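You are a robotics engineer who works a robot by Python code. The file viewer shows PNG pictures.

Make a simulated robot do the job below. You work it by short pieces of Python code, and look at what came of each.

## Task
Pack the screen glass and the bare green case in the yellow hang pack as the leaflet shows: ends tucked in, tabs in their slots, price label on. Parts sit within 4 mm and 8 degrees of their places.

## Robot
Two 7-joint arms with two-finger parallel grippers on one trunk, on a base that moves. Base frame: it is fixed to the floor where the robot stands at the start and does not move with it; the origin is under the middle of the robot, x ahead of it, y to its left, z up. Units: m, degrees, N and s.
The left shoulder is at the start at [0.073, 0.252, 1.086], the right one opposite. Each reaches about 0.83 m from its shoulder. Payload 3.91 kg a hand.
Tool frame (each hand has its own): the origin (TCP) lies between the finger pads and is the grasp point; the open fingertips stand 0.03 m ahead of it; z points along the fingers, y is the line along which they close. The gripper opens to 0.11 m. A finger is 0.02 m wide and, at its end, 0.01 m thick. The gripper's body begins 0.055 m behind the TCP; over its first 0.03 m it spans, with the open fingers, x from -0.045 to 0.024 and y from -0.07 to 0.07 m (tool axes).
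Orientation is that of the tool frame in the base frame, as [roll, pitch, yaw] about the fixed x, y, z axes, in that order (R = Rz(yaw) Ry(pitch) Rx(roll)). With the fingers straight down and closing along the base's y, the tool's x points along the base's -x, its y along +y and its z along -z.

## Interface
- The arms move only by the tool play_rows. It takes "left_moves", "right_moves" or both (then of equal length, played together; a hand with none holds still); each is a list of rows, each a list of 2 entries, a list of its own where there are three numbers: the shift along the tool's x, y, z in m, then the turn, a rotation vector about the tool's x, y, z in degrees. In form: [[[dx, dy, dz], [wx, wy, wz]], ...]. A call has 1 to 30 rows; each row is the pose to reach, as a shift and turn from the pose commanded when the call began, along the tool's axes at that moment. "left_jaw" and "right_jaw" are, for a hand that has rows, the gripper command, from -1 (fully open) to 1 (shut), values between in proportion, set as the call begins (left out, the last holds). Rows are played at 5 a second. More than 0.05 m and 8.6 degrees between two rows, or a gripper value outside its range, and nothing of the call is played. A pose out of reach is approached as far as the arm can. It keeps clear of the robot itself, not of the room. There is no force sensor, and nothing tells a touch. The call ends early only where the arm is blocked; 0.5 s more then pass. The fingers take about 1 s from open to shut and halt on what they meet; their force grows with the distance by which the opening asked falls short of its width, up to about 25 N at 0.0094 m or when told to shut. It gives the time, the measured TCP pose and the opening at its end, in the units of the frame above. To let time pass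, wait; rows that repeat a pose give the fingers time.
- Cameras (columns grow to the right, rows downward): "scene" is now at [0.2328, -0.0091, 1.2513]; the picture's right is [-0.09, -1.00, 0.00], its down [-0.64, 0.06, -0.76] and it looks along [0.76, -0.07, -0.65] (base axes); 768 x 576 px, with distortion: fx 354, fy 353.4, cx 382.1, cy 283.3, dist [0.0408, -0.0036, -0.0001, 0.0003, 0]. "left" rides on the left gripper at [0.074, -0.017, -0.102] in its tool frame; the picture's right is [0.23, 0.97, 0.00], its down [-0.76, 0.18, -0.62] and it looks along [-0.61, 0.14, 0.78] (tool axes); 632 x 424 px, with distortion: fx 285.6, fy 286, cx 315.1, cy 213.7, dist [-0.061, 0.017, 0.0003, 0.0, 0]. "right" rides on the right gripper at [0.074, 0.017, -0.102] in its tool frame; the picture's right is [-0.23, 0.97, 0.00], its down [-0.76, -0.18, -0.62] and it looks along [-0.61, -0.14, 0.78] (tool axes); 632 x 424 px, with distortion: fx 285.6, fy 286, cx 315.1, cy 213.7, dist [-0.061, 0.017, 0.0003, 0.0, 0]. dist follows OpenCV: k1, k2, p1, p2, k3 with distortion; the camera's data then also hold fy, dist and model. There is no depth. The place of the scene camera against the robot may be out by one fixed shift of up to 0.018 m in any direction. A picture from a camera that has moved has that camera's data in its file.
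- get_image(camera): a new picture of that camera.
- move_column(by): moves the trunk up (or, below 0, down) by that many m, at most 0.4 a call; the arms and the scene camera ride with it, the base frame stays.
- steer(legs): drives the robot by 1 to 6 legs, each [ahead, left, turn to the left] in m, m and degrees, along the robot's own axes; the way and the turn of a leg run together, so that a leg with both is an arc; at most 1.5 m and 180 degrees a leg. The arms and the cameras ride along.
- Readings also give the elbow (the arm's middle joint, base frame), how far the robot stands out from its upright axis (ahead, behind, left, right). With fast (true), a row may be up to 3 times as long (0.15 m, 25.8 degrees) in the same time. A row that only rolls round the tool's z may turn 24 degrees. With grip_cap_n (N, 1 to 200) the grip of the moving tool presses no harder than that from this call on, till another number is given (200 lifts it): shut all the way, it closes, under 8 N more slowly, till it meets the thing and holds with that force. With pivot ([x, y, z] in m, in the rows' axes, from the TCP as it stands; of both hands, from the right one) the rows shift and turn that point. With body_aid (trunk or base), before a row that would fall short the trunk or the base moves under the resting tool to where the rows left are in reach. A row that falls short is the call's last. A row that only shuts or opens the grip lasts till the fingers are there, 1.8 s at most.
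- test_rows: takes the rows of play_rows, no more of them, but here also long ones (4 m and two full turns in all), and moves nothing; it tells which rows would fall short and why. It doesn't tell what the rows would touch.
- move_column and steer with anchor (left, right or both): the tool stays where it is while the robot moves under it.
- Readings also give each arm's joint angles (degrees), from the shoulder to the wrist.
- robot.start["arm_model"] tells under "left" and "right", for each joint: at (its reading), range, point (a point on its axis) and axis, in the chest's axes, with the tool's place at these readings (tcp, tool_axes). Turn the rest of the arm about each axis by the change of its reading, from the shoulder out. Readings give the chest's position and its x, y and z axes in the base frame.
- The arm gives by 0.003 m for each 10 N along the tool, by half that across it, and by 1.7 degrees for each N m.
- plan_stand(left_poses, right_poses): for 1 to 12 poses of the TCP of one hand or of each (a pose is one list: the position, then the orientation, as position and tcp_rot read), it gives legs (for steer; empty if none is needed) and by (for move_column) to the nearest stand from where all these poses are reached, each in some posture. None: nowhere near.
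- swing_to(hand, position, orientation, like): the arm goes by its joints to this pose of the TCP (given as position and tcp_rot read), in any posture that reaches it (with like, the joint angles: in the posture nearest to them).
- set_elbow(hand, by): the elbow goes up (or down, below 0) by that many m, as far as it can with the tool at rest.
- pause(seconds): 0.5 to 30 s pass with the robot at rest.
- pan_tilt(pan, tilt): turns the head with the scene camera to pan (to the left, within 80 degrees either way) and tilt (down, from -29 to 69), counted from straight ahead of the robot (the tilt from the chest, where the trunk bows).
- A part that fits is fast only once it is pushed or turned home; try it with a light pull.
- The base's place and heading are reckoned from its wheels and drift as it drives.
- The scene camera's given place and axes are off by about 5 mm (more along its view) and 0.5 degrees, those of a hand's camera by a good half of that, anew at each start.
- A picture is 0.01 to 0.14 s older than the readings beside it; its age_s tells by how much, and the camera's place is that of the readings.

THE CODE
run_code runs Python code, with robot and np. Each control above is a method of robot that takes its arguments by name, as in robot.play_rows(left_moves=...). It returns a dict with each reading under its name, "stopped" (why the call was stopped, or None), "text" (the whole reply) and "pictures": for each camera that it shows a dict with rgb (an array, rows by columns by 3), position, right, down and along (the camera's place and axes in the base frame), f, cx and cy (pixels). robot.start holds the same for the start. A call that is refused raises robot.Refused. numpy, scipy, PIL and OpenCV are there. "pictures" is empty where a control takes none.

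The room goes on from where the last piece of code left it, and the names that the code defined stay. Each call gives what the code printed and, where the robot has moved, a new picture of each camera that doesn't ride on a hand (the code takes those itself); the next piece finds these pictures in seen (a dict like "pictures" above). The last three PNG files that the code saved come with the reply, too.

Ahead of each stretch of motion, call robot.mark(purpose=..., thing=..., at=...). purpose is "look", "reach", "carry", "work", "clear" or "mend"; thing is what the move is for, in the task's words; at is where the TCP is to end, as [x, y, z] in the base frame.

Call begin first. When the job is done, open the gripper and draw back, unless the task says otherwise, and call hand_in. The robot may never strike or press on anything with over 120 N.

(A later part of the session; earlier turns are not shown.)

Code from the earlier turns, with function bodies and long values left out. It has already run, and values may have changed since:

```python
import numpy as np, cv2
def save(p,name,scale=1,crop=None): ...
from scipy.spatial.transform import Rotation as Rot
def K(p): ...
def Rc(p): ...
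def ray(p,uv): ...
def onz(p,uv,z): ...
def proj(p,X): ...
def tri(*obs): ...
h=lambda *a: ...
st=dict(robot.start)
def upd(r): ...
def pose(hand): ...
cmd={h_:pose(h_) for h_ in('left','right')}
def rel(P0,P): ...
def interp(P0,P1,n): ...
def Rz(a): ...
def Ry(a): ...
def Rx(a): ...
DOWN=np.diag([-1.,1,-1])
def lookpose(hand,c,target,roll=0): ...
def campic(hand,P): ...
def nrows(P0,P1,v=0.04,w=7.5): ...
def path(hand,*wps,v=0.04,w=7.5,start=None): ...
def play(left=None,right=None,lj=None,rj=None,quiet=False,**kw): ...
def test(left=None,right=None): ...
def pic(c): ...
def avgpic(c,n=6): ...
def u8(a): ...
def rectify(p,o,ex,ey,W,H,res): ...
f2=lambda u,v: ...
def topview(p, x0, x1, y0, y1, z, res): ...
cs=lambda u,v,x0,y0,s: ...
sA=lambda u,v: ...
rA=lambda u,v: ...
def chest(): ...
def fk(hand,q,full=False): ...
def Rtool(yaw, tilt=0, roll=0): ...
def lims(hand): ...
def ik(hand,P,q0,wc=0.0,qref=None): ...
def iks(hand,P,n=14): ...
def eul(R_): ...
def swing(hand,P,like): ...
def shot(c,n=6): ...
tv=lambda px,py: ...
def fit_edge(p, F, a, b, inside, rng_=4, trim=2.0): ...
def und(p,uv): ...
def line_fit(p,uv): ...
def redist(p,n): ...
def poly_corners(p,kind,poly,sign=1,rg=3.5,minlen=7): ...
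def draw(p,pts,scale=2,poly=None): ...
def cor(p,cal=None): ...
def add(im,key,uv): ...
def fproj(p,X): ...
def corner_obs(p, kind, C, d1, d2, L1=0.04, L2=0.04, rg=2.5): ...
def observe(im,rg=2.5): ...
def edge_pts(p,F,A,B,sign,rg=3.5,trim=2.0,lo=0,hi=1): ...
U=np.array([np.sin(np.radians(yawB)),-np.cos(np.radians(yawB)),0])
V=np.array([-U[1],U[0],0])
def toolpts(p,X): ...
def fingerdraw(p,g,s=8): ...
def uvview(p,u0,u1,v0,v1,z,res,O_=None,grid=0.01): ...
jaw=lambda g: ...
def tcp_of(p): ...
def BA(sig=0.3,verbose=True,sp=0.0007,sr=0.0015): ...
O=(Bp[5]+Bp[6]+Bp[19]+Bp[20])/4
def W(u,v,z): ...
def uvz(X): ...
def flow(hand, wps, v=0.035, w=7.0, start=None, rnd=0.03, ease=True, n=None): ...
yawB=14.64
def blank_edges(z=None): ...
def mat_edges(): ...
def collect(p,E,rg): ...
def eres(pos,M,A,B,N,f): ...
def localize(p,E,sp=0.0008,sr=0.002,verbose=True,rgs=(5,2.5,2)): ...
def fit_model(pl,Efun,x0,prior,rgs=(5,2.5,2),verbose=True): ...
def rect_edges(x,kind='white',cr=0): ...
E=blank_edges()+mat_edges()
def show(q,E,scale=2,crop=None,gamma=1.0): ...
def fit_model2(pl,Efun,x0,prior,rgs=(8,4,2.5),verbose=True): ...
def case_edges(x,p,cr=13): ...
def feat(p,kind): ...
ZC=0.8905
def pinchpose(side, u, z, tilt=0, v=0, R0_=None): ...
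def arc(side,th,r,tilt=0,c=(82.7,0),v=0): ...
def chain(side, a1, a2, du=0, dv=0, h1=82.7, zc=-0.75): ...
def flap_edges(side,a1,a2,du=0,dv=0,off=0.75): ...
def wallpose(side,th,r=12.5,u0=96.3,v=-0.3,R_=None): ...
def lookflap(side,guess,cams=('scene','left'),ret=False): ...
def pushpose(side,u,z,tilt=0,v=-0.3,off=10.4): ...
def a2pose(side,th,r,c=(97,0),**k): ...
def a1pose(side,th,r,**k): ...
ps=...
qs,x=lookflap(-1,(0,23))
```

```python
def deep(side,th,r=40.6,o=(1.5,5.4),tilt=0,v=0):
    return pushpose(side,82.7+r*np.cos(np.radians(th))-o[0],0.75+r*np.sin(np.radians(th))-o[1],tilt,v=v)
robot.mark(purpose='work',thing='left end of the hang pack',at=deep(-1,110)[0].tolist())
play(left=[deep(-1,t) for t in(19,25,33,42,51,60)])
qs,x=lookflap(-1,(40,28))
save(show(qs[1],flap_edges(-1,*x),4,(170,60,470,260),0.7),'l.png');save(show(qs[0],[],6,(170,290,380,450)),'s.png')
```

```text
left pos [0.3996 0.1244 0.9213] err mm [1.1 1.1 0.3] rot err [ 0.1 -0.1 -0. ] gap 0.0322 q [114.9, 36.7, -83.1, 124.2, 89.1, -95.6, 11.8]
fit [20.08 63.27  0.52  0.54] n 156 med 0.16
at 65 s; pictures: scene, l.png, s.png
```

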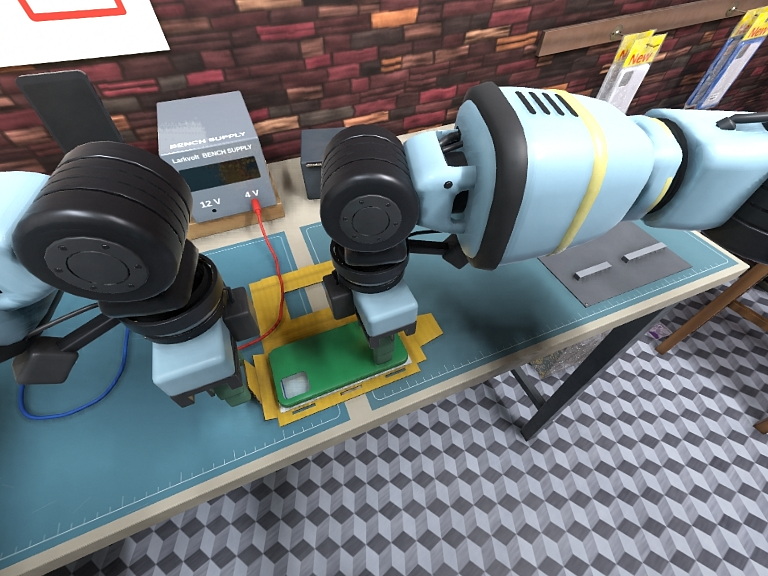

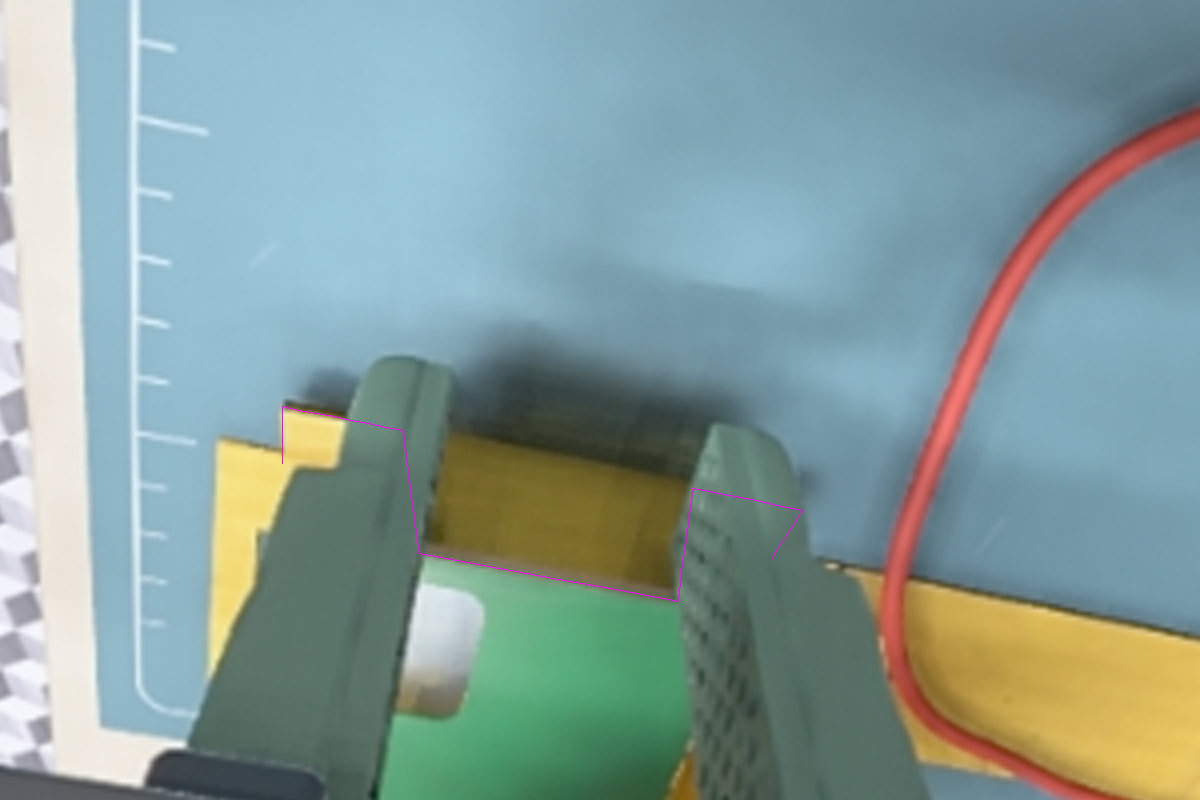

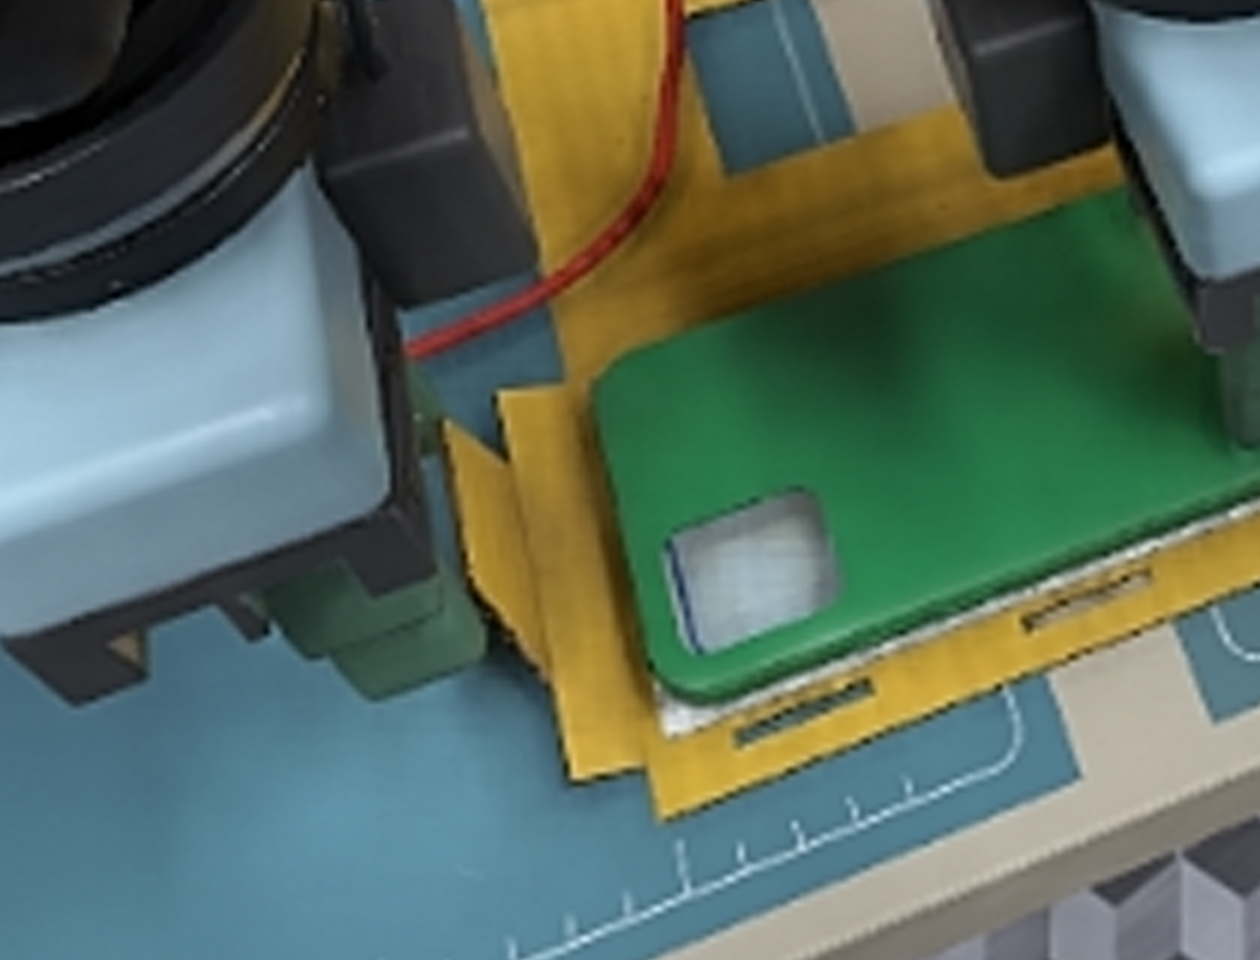

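```python
def knuckle(side,th,r=13.3,dep=4.0,v=0):
    return pushpose(side,82.7+r*np.cos(np.radians(th)),0.75+r*np.sin(np.radians(th))-dep,v=v)
robot.mark(purpose='work',thing='left end of the hang pack',at=pushpose(-1,80,10)[0].tolist())
play(left=[pushpose(-1,*a,v=0) for a in((102,26),(102,18),(101.5,10),(100.5,4),(99,0.6),(97,0.2),(95.3,0.2))],lj=jaw(0.02))
qs,x=lookflap(-1,(18,72)); a=show(qs[0],flap_edges(-1,*x),5,(190,310,330,440))
play(left=[knuckle(-1,t) for t in(24,33,43,53)])
qs,x=lookflap(-1,(48,58))
save(show(qs[1],flap_edges(-1,*x),4,(170,60,470,260),0.7),'l.png');save(np.hstack([a,show(qs[0],[],5,(190,310,330,440))]),'s.png')
```

```text
left pos [0.3999 0.1191 0.8969] err mm [-0.2  1.8  6.2] rot err [ 0.3 -0.2 -0. ] gap 0.0201 q [112.2, 36.1, -84.9, 123.6, 85.2, -94.2, 11.6]
fit [-7.72 99.58  0.22  0.51] n 194 med 0.17
left pos [0.4025 0.1142 0.8986] err mm [1.2 1.3 0.7] rot err [ 0.4  0.  -0.2] gap 0.0201 q [112.5, 34.8, -84.8, 122.8, 85.6, -94.5, 12.1]
fit [42.72 56.22  2.19 -4.76] n 128 med 0.22
at 68 s; pictures: scene, l.png, s.png
```

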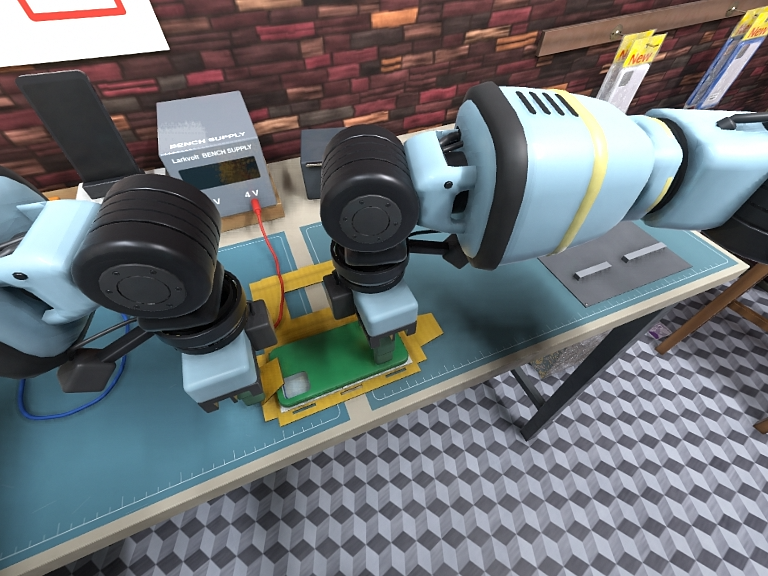

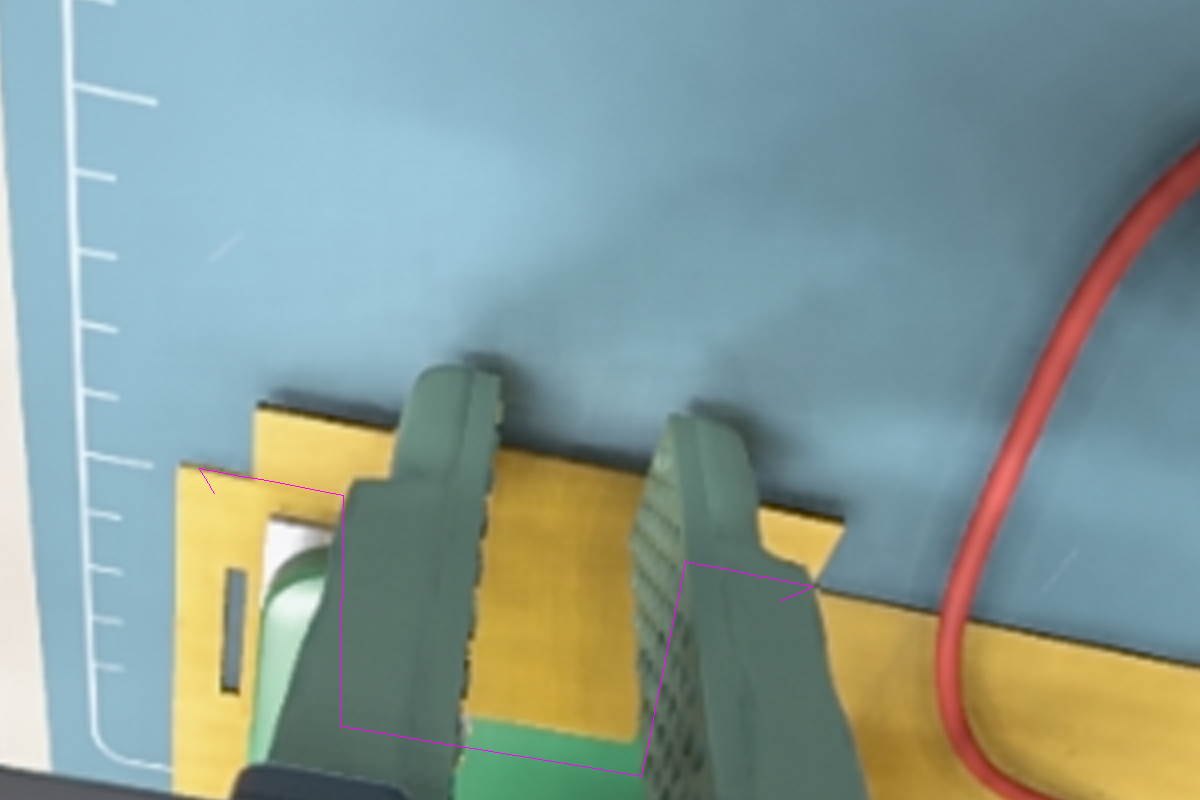

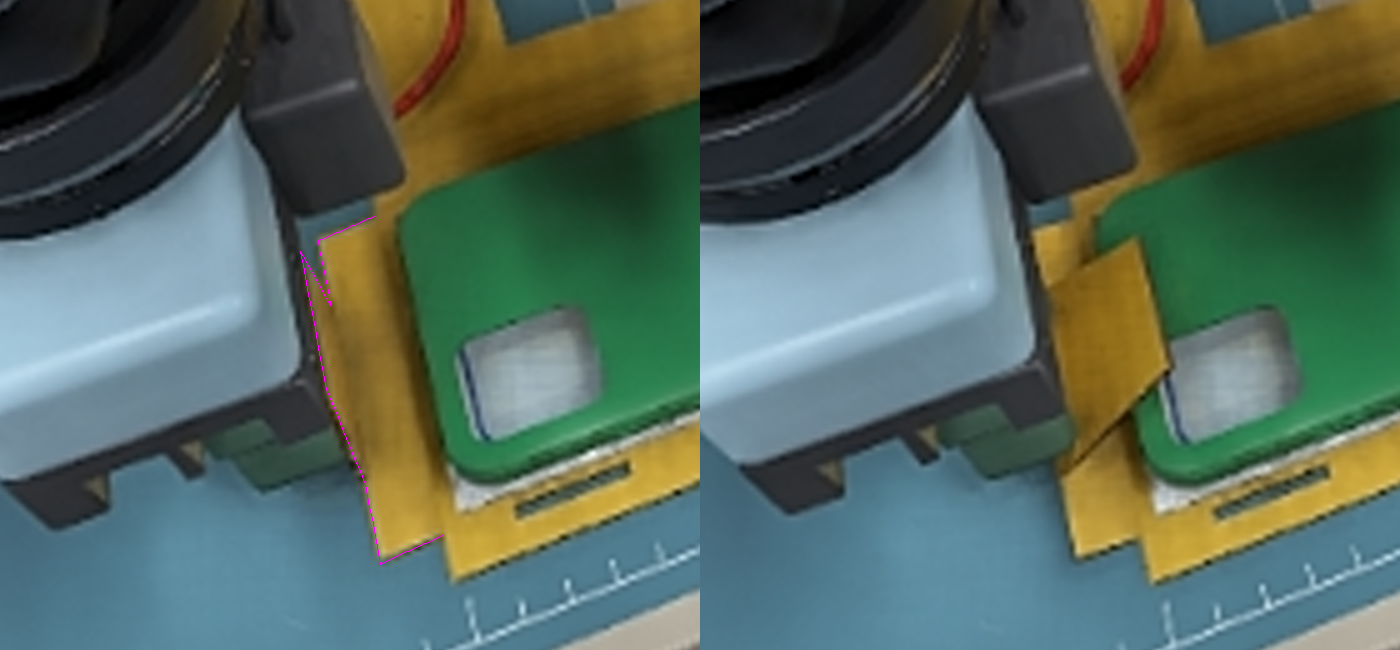

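```python
def Rface(tilt=0): return Rz(yawB)@Rx(tilt)@DOWN     # closing along u; tilt>0: fingertips lean to the left (+y)
def facepose(u,z,tilt=0,v=0):
    R_=Rface(tilt); return W(u,v,ZC-0.03+z/1000)-R_[:,2]*0.03,R_
ps=[pushpose(-1,95,12,v=0),pushpose(-1,101,24,v=0),(W(-112,0,ZC+0.038),Rtool(yawB-90+6))]
for a,u,z in((24,-112,45),(46,-109,46),(68,-104,46),(86,-99,46),(90,-97,44)): ps.append((W(u,0,ZC+z/1000),Rtool(yawB-90+a)))
ps2=[facepose(-97,z) for z in(30,17)]+[facepose(-82.7-13.3*np.cos(t),16+13.3*np.sin(t)) for t in np.radians([30,60,90,108])]
print(test(left=ps+ps2))
print([np.degrees(Rot.from_matrix(a[1].T@b[1]).magnitude()).round(1) for a,b in zip([cmd['left']]+ps,ps)])
```

```text
every row is in reach
[np.float64(0.0), np.float64(0.0), np.float64(6.0), np.float64(18.0), np.float64(22.0), np.float64(22.0), np.float64(18.0), np.float64(4.0)]
at 68 s; pictures: scene
```

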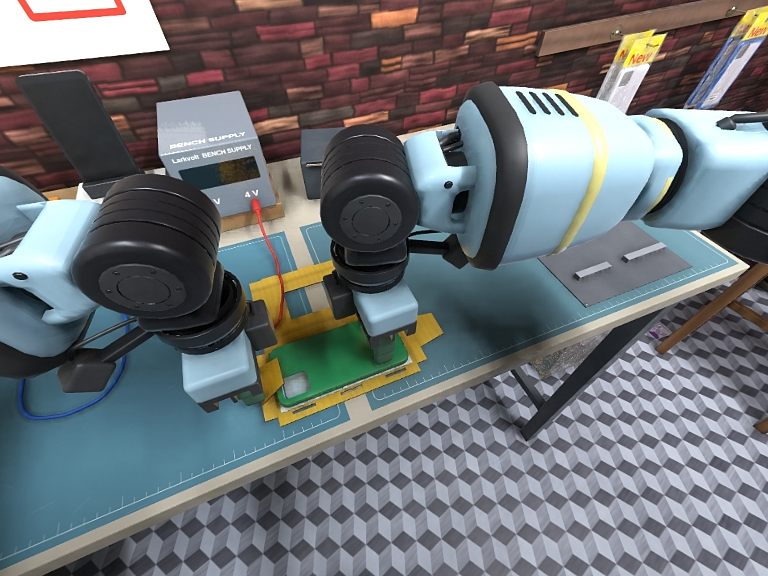

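```python
robot.mark(purpose='mend',thing='left end of the hang pack',at=facepose(-97,17)[0].tolist())
try: play(left=ps,lj=jaw(0.038))
except robot.Refused as e:
    print(e)
    ps=flow('left',[(W(-111,0,ZC+0.028),Rtool(yawB-90+5)),(W(-110,0,ZC+0.046),Rtool(yawB-90+25)),facepose(-97,44)],w=8,v=0.015,ease=False)
    play(left=ps,lj=jaw(0.038))
En=[e for e in E if not(e[2]=='yellow' and abs(uvz(e[0])[0])>83.05 and abs(uvz(e[1])[0])>83.05 and -45<uvz(e[0])[1]<45)]
qs=[localize(shot(c,3),En) for c in('scene','left')]
save(show(qs[1],flap_edges(-1,3,107),3,(120,20,520,280),0.8),'l.png');save(show(qs[0],flap_edges(-1,3,107),6,(170,290,380,450)),'s.png')
```

```text
row 4 steps farther than a row can; nothing moved
left pos [0.4035 0.1094 0.9339] err mm [ 1.2  0.5 -0.6] rot err [0.1 0.1 0.2] gap 0.0383 q [116.6, 33.8, -83.0, 121.9, 90.9, -96.1, 102.8]
scene n 1047 med 0.08 d [-2.1 -0.7 -5.8] [ 0.19 -0.57 -0.01]
left n 801 med 0.12 d [-6.2  0.6 -5.7] [-0.09 -1.71 -0.04]
at 71 s; pictures: scene, l.png, s.png
```

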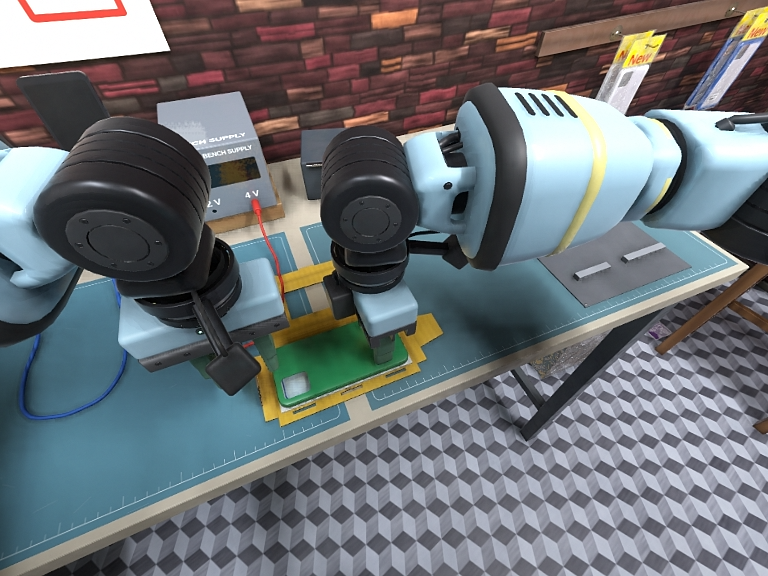

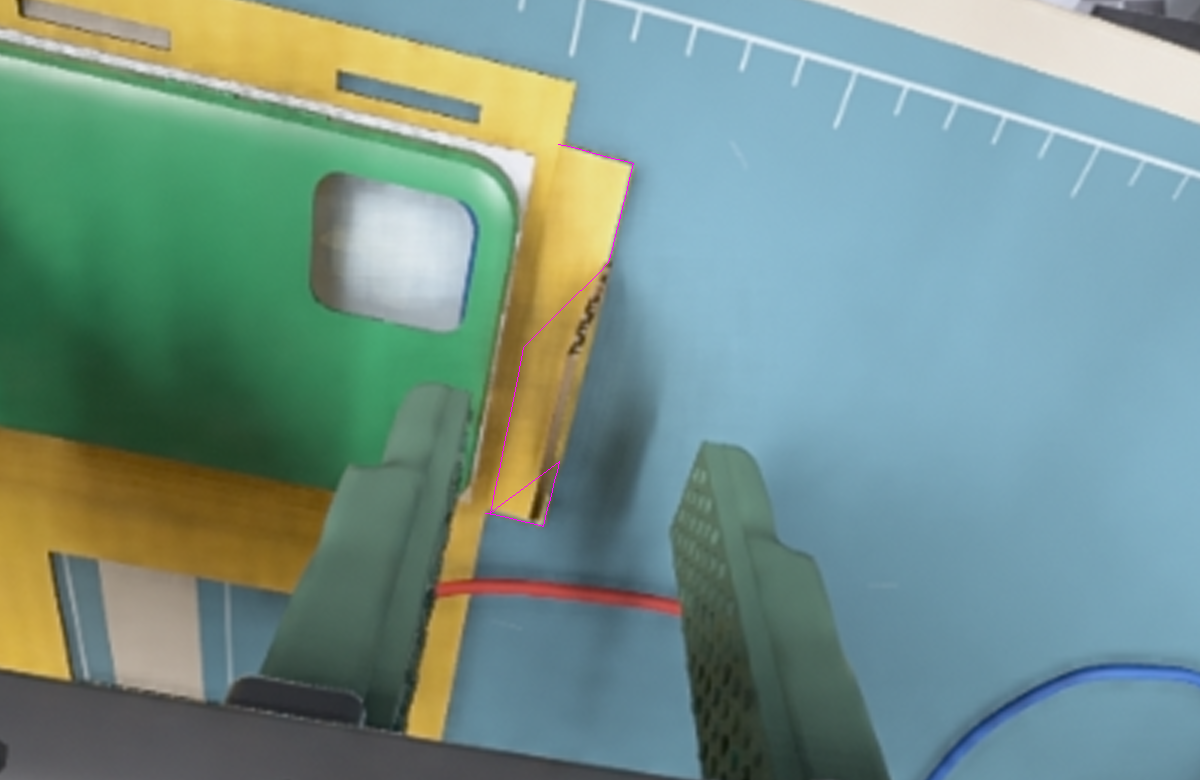

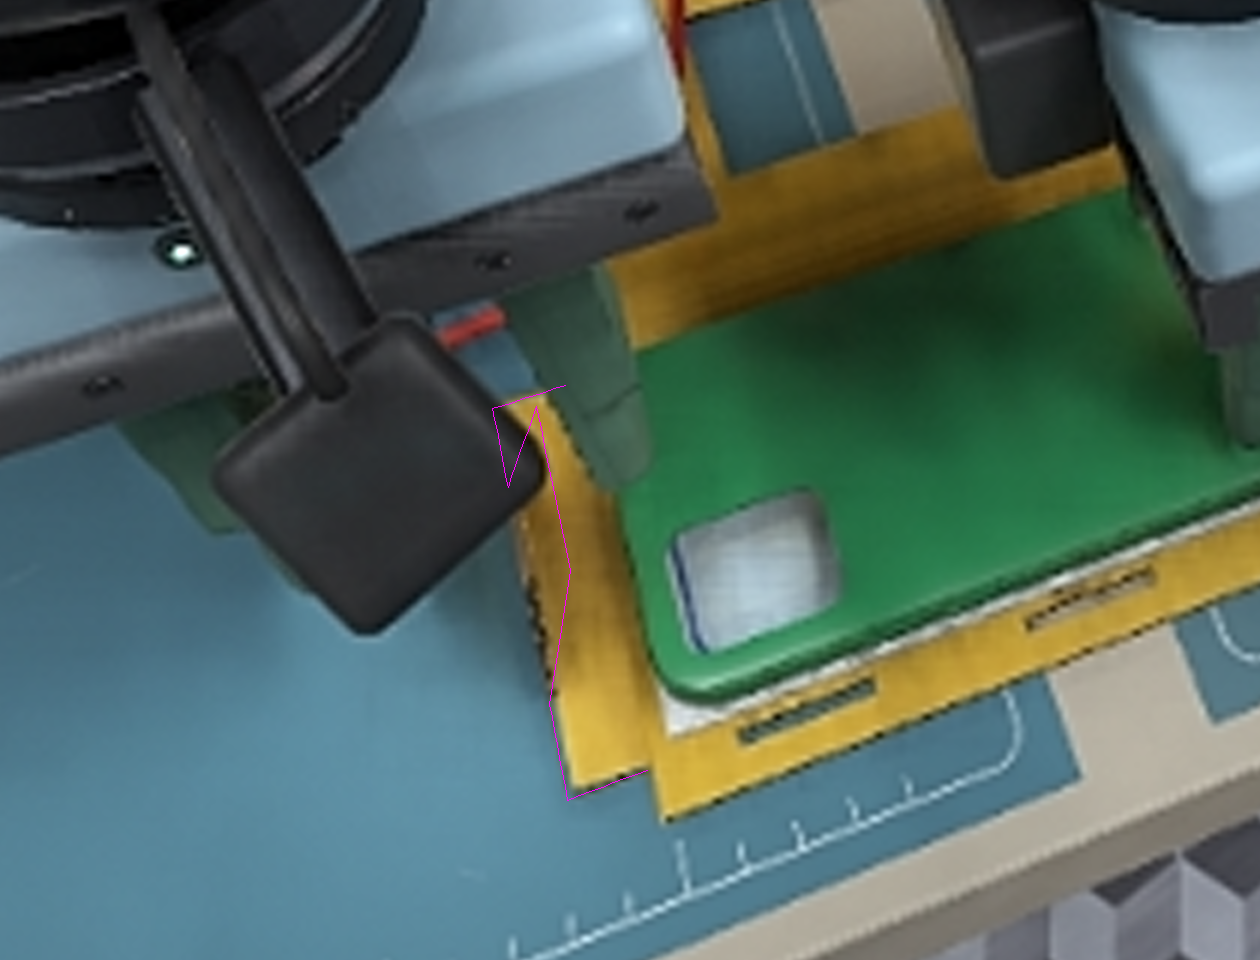

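```python
O0,U0,V0,yaw0=O.copy(),U.copy(),V.copy(),yawB
Emat=mat_edges()
def xf(Ed,x):
    c,s=np.cos(np.radians(x[2])),np.sin(np.radians(x[2])); M=np.array([[c,-s,0],[s,c,0],[0,0,1]]); t=(U*x[0]+V*x[1])/1000
    return [(O+M@(a-O)+t,O+M@(b-O)+t,k,sg) for a,b,k,sg in Ed]
def slot_edges():
    out=[]
    for c in(-55,0,55):
        w=[(c-12.8,-44.7),(c+12.8,-44.7),(c+12.8,-41.3),(c-12.8,-41.3)]
        out+=[(W(*a,O[2]),W(*b,O[2]),'yellow',-1) for a,b in zip(w,w[1:]+w[:1])]
    return out
def base_edges(front=True):
    out=[]
    for e in blank_edges():
        a,b=uvz(e[0]),uvz(e[1])
        if abs(a[0])>83.05 and abs(b[0])>83.05 and a[0]*b[0]>0 and -45<a[1]<45 and -45<b[1]<45: continue
        if not front and max(a[1],b[1])>45: continue
        out.append(e)
    return out
Sx=shot('scene');Lx=shot('left');Rx_=shot('right')
qs=[localize(p,Emat) for p in(Sx,Lx,Rx_)]
Eb=base_edges()
for qq in([qs[0]],[qs[1]],[qs[2]]): x=fit_model2(qq,lambda x,p:xf(Eb,x),[0,0,0],[5,5,3],rgs=(5,2.5))
save(show(qs[0],Eb+Emat,4,(170,220,480,460)),'s.png');save(show(qs[1],Eb+Emat,2),'l.png')
```

```text
scene n 761 med 0.06 d [0.  0.2 0.3] [ 0.01 -0.02 -0.02]
left n 316 med 0.07 d [-1.1 -0.1  0.6] [-0.02 -0.03  0.02]
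right n 476 med 0.08 d [ 0.4 -1.7  0.7] [ 0.1  -0.02 -0.08]
fit [ 0.06  0.59 -0.18] n 292 med 0.07
fit [ 0.16  0.8  -0.12] n 522 med 0.22
fit [-0.19  0.53 -0.03] n 649 med 0.24
at 71 s; pictures: s.png, l.png
```

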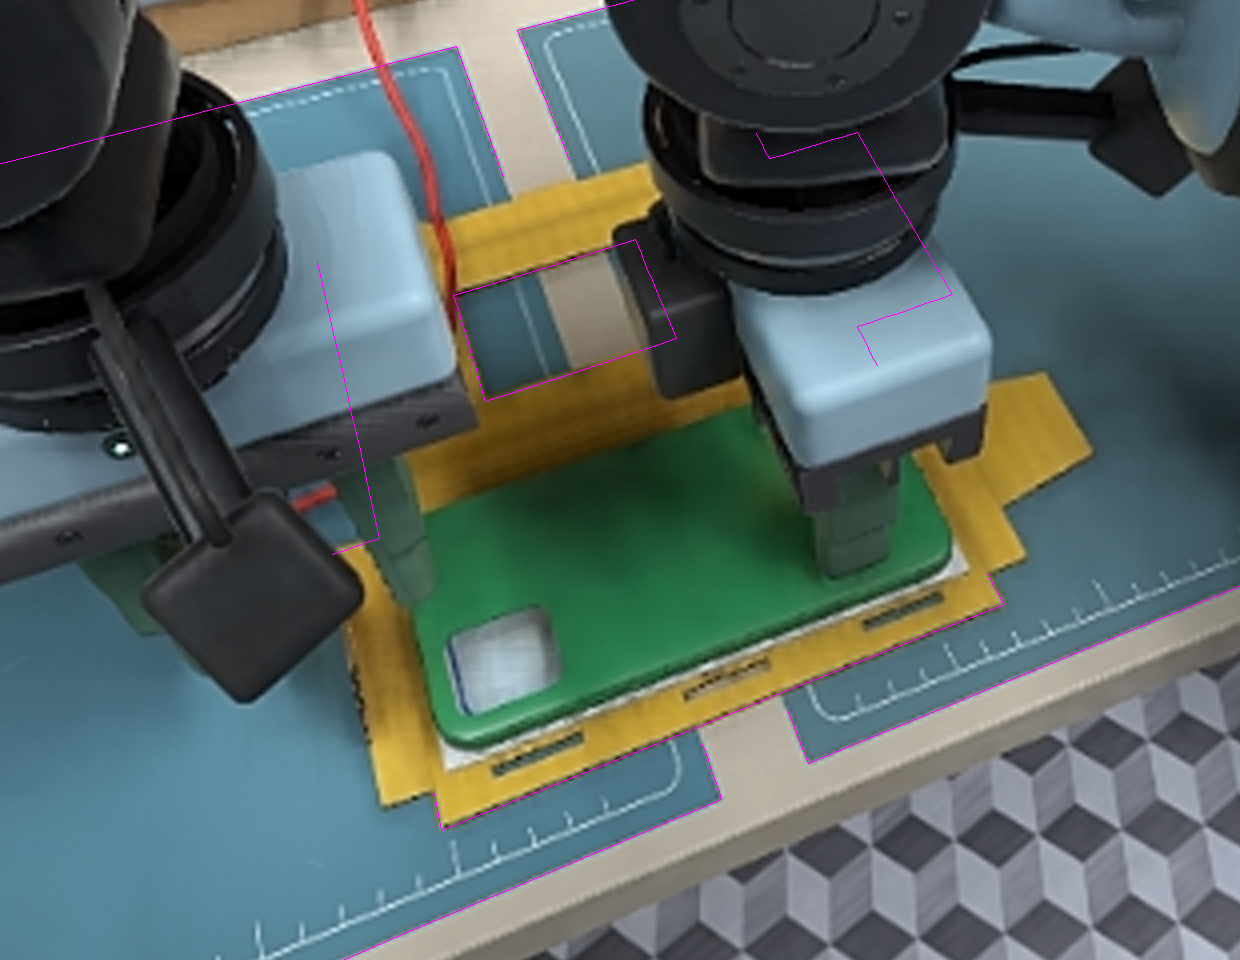

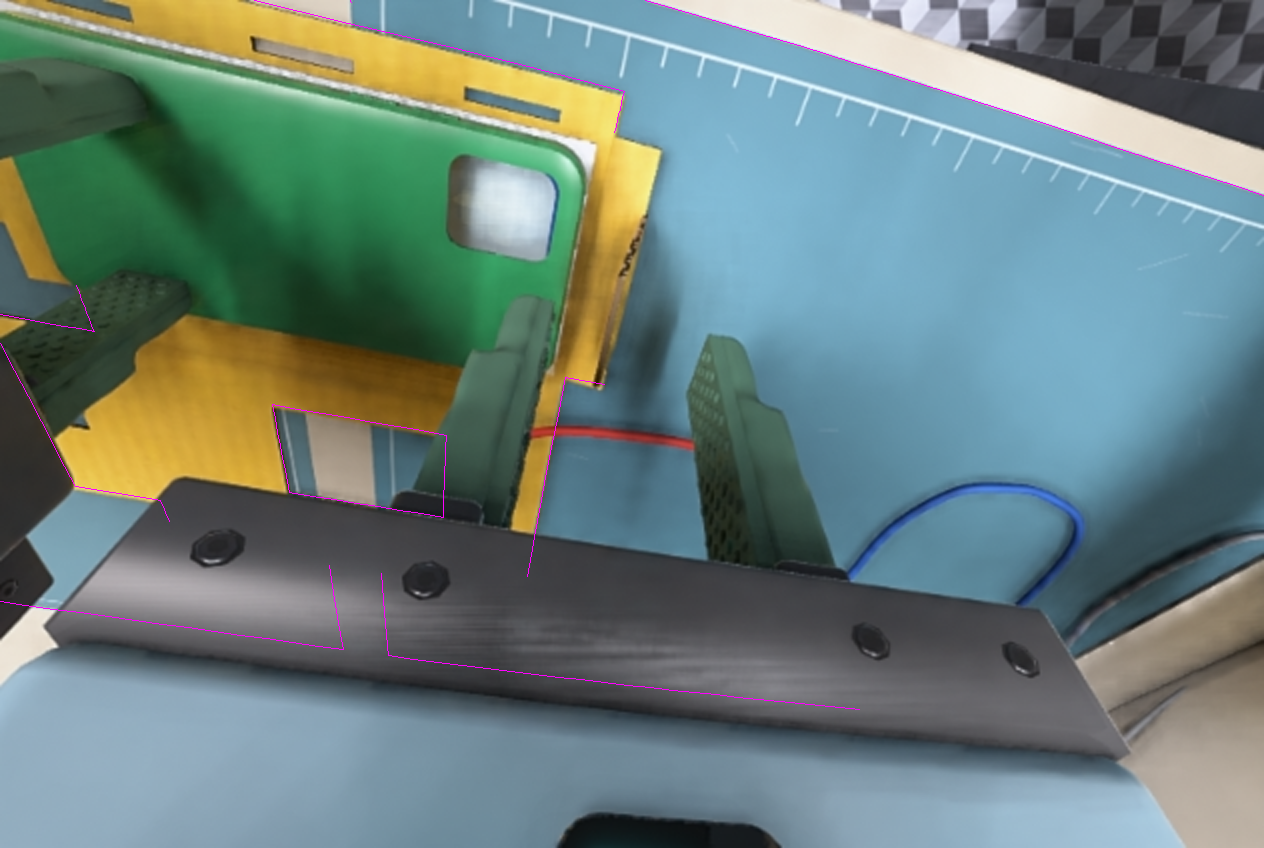

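```python
O=O+V*0.0006
play(left=[facepose(-96.5,z) for z in(36,26,18,15.5)])
play(lj=1.0); print(st['left_finger_gap'])
def wallarc(side,th,r=13.6,z0=15.5-1.2,tilt=0): 
    t=np.radians(th); return facepose(side*(82.7+r*np.cos(t)),z0+14.0*np.sin(t),tilt)
robot.mark(purpose='work',thing='left end of the hang pack',at=wallarc(-1,105)[0].tolist())
play(left=[wallarc(-1,t) for t in(12,22,34,46)])
def look(cams=('scene','left','right'),n=3): return [localize(shot(c,n),Emat,sp=0.0003,sr=0.0006,verbose=False) for c in cams]
qs=look()
save(show(qs[1],flap_edges(-1,46,44),3,(120,20,520,280),0.8),'l.png');save(show(qs[0],base_edges(),6,(170,290,380,450)),'s.png')
```

```text
left pos [0.4038 0.1085 0.9071] err mm [ 0.8 -0.1  1.1] rot err [ 0.3  0.1 -0. ] gap 0.0383 q [113.8, 34.0, -85.0, 121.9, 87.0, -94.3, 102.2]
0.0011
left pos [0.4037 0.1072 0.913 ] err mm [-0.4  2.9 -1.9] rot err [0.8 0.1 0.1] gap 0.0011 q [114.6, 33.0, -84.4, 121.3, 88.1, -95.4, 102.7]
at 74 s; pictures: scene, l.png, s.png
```

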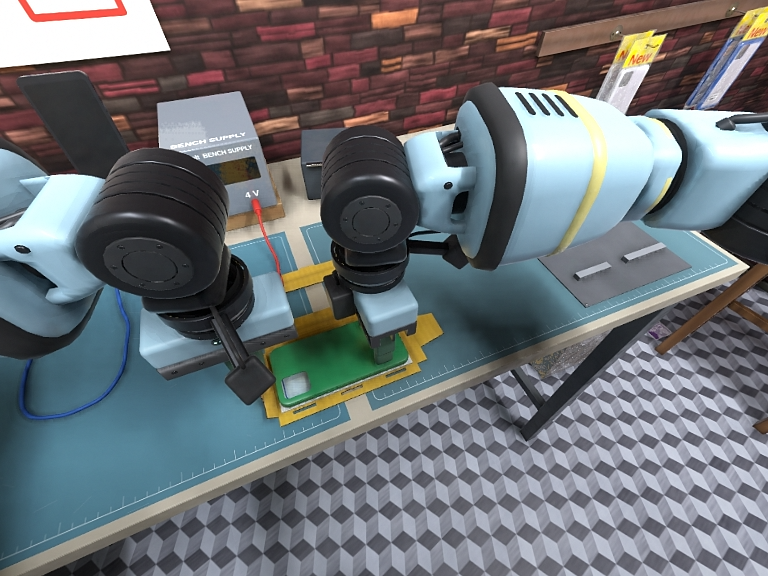

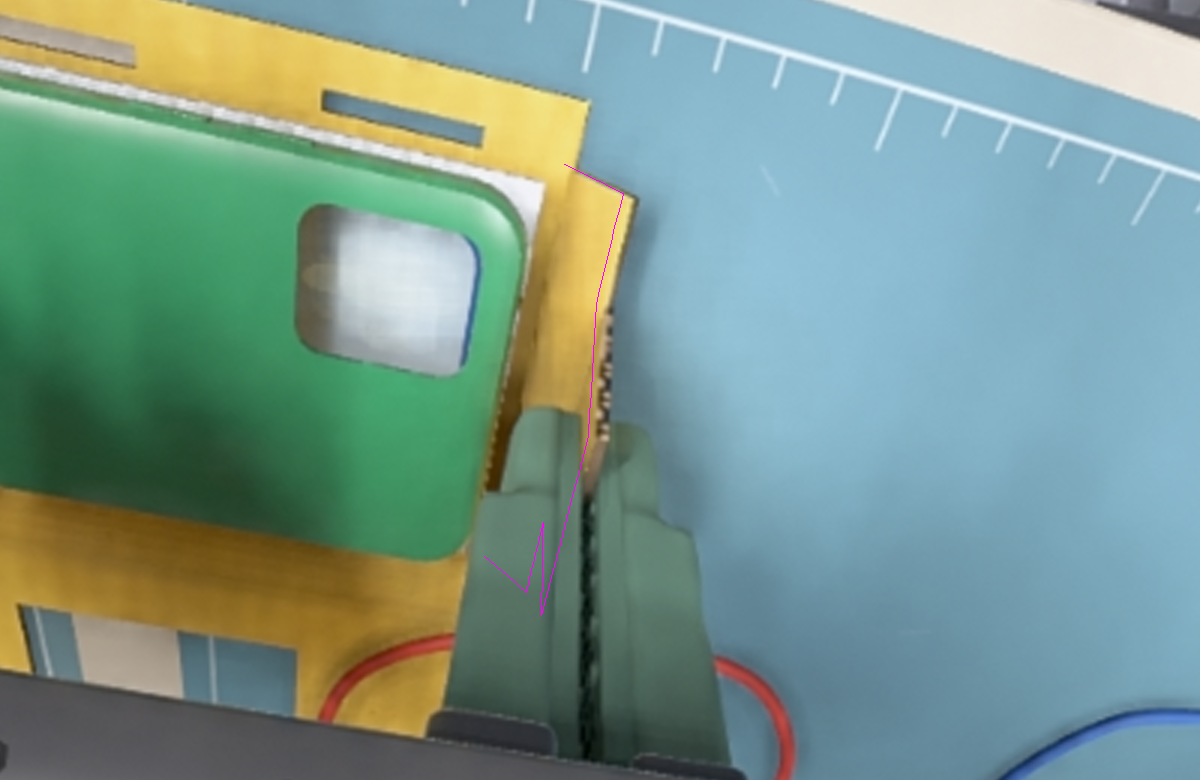

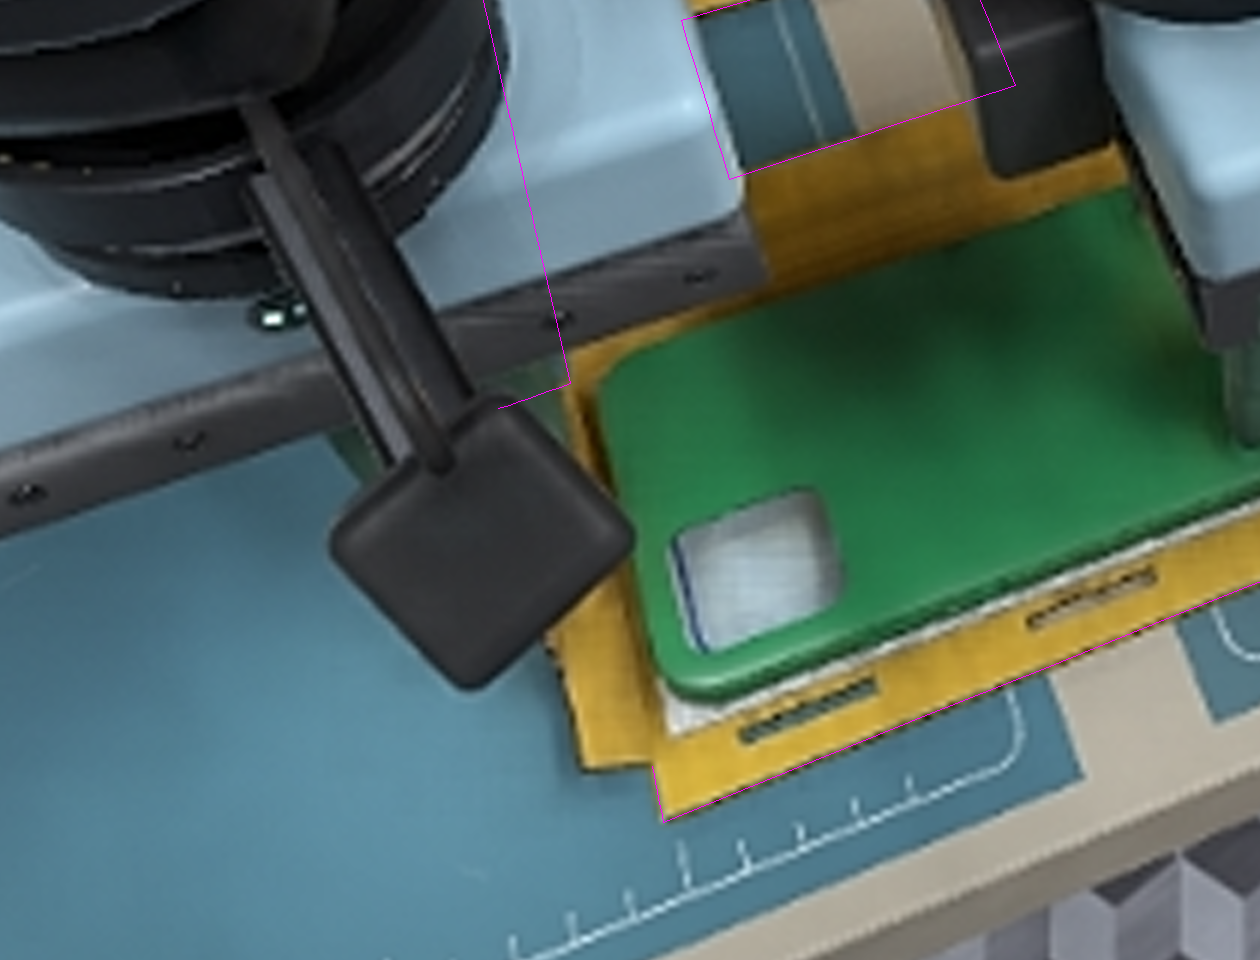

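```python
ps=[wallarc(-1,t,r=13.8,z0=14.8) for t in(58,71,84,97,110)]
print(test(left=ps))
play(left=ps)
qs=look()
Eb=base_edges()
x=fit_model2(qs,lambda x,p:xf(Eb,x),[0,0,0],[5,5,3],rgs=(5,2.5))
x=fit_model2(qs,case_edges,[0,0,12,0,155.8,75.7,7.2,2],[5,5,.5,3,.2,.2,.2,.2],rgs=(4,2.5))
save(show(qs[1],flap_edges(-1,100,-10),5,(200,40,440,240),0.8),'l.png');save(show(qs[2],[],2),'r.png')
```

```text
every row is in reach
left pos [0.408  0.093  0.9198] err mm [0.3 2.4 1.3] rot err [0.6 0.2 0.1] gap 0.0011 q [115.0, 30.5, -84.0, 119.4, 88.5, -95.7, 103.3]
fit [-0.3   0.11 -0.13] n 1325 med 0.19
fit [ -2.35  -0.02  10.51  -0.1  154.88  72.85   7.2   -1.51] n 917 med 0.3
at 76 s; pictures: scene, l.png, r.png
```

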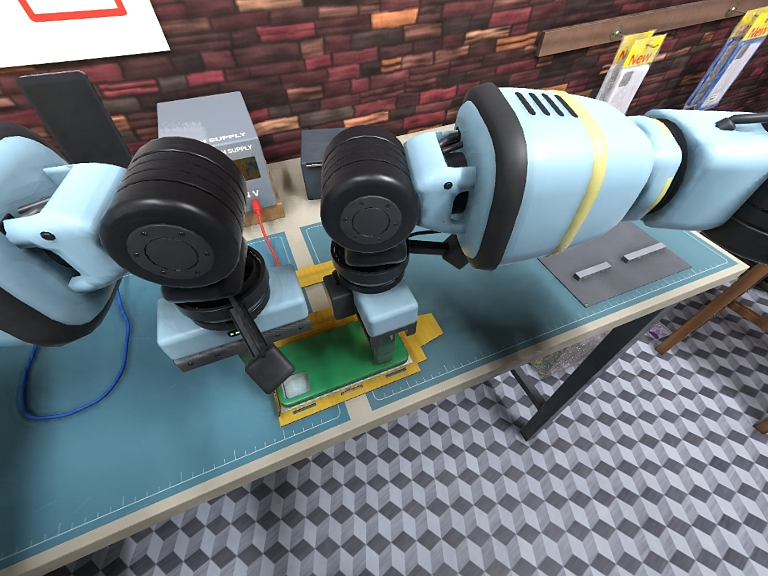

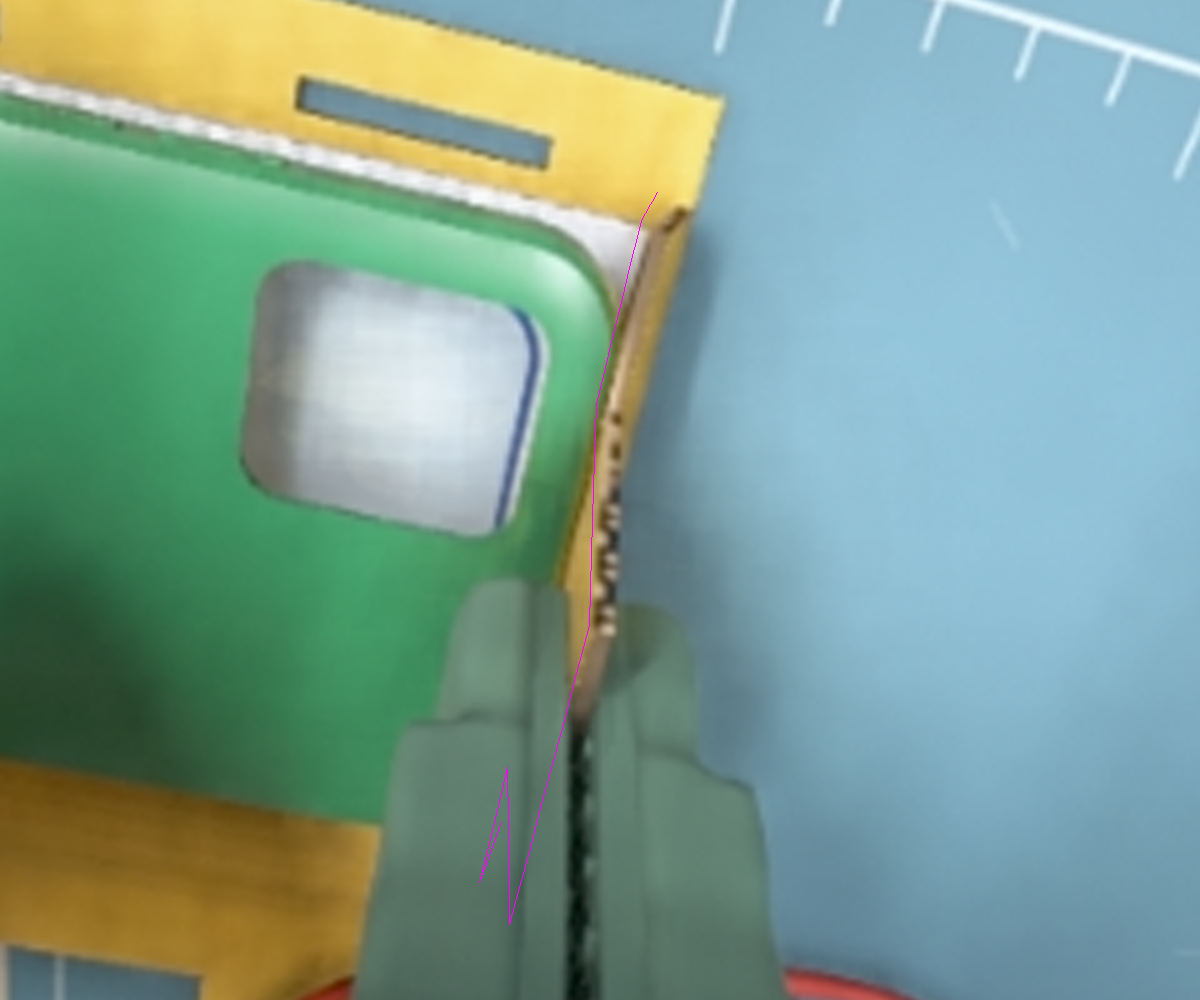

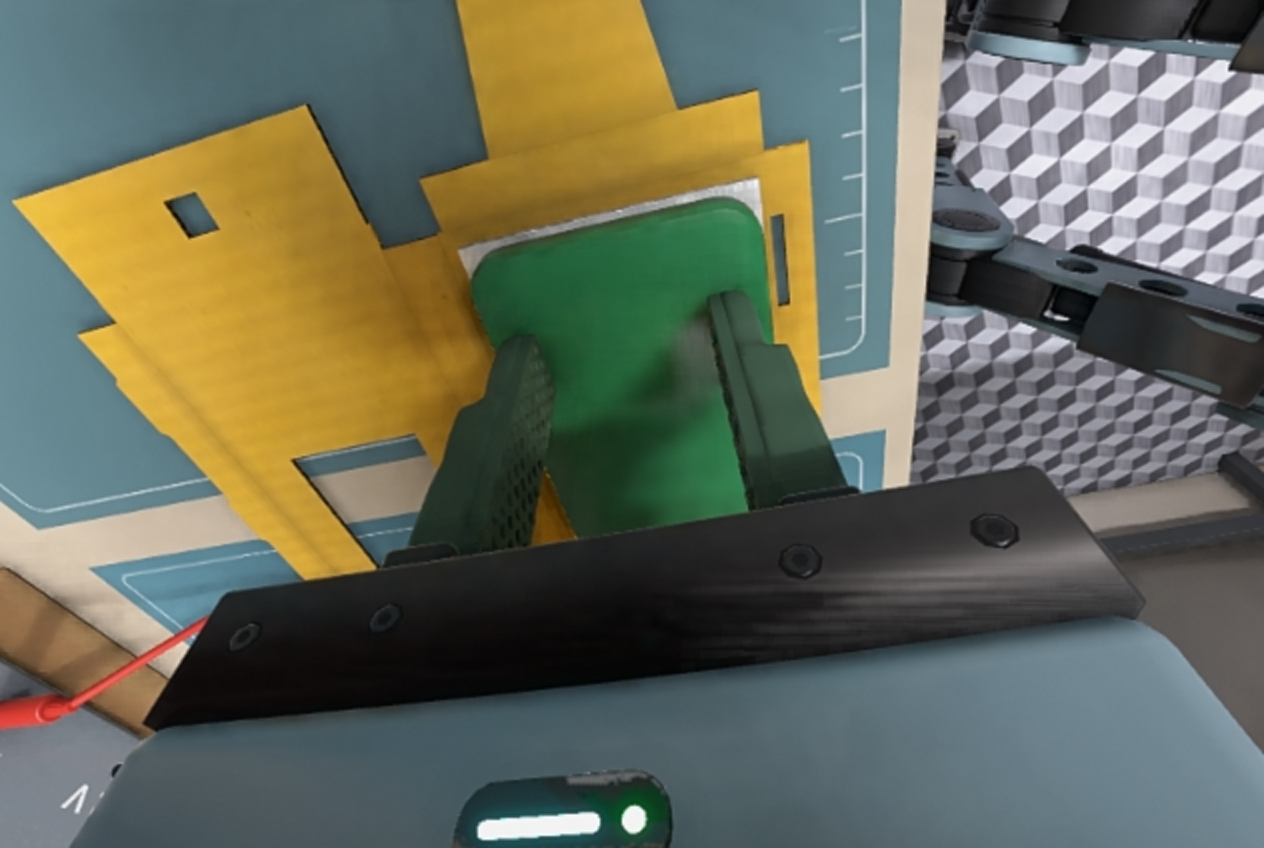

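```python
play(left=[wallarc(-1,118,r=13.8,z0=15.3)])
robot.mark(purpose='clear',thing='left end of the hang pack',at=facepose(-80,58)[0].tolist())
play(lj=jaw(0.03))
# the right hand's commanded pose is about 1 mm off my record since the row that fell short
cmd['right']=(cmd['right'][0]+np.array([0.0008,0.0002,-0.0007]),Ry(-0.25)@cmd['right'][1])
def holdpose(u,v,z,tilt=35):
    R_=Rtool(yawB,tilt); return W(u,v,ZC-0.03+z/1000)-R_@np.array([0.01,0,0.03]),R_
psL=flow('left',[facepose(-78,60),holdpose(-45,-20,55,18),holdpose(-10,-27,17,35)],v=0.02,rnd=0.012)
psR=flow('right',[pushpose(1,35,26,v=0),pushpose(1,138,24,v=0),pushpose(1,138,7,v=0)],v=0.02,rnd=0.012,n=len(psL))
t=test(psL,psR);print(len(psL),t); assert t.startswith('every')
robot.mark(purpose='reach',thing='right end of the hang pack',at=pushpose(1,134,0)[0].tolist())
play(psL,psR,rj=jaw(0.012))
qs=look()
x=fit_model2(qs,lambda x,p:xf(Eb,x),[0,0,0],[5,5,3],rgs=(5,2.5))
save(show(qs[1],Eb,2),'l.png');save(show(qs[2],Eb+flap_edges(1,0,0),2,None,0.8),'r.png')
```

```text
left pos [0.4081 0.0927 0.9198] err mm [-0.   3.8  1.6] rot err [0.7 0.3 0.1] gap 0.0011 q [115.0, 30.3, -84.1, 119.2, 88.6, -95.9, 103.4]
9 every row is in reach
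left pos [0.3906 0.0149 0.9078] err mm [ 0.6 -0.9 -0. ] rot err [-0.2 -0.2 -0.3] gap 0.0301 q [127.4, 6.8, -103.9, 126.7, 63.5, -99.6, 134.7]
right pos [ 0.4647 -0.1291  0.8974] err mm [-0.2 -0.7 -0.1] rot err [ 0.1 -0.2 -0.1] gap 0.0117 q [118.1, 35.3, -91.5, 111.0, 88.1, -88.0, -28.8]
fit [-0.03  0.14 -0.05] n 1088 med 0.17
at 80 s; pictures: scene, l.png, r.png
```

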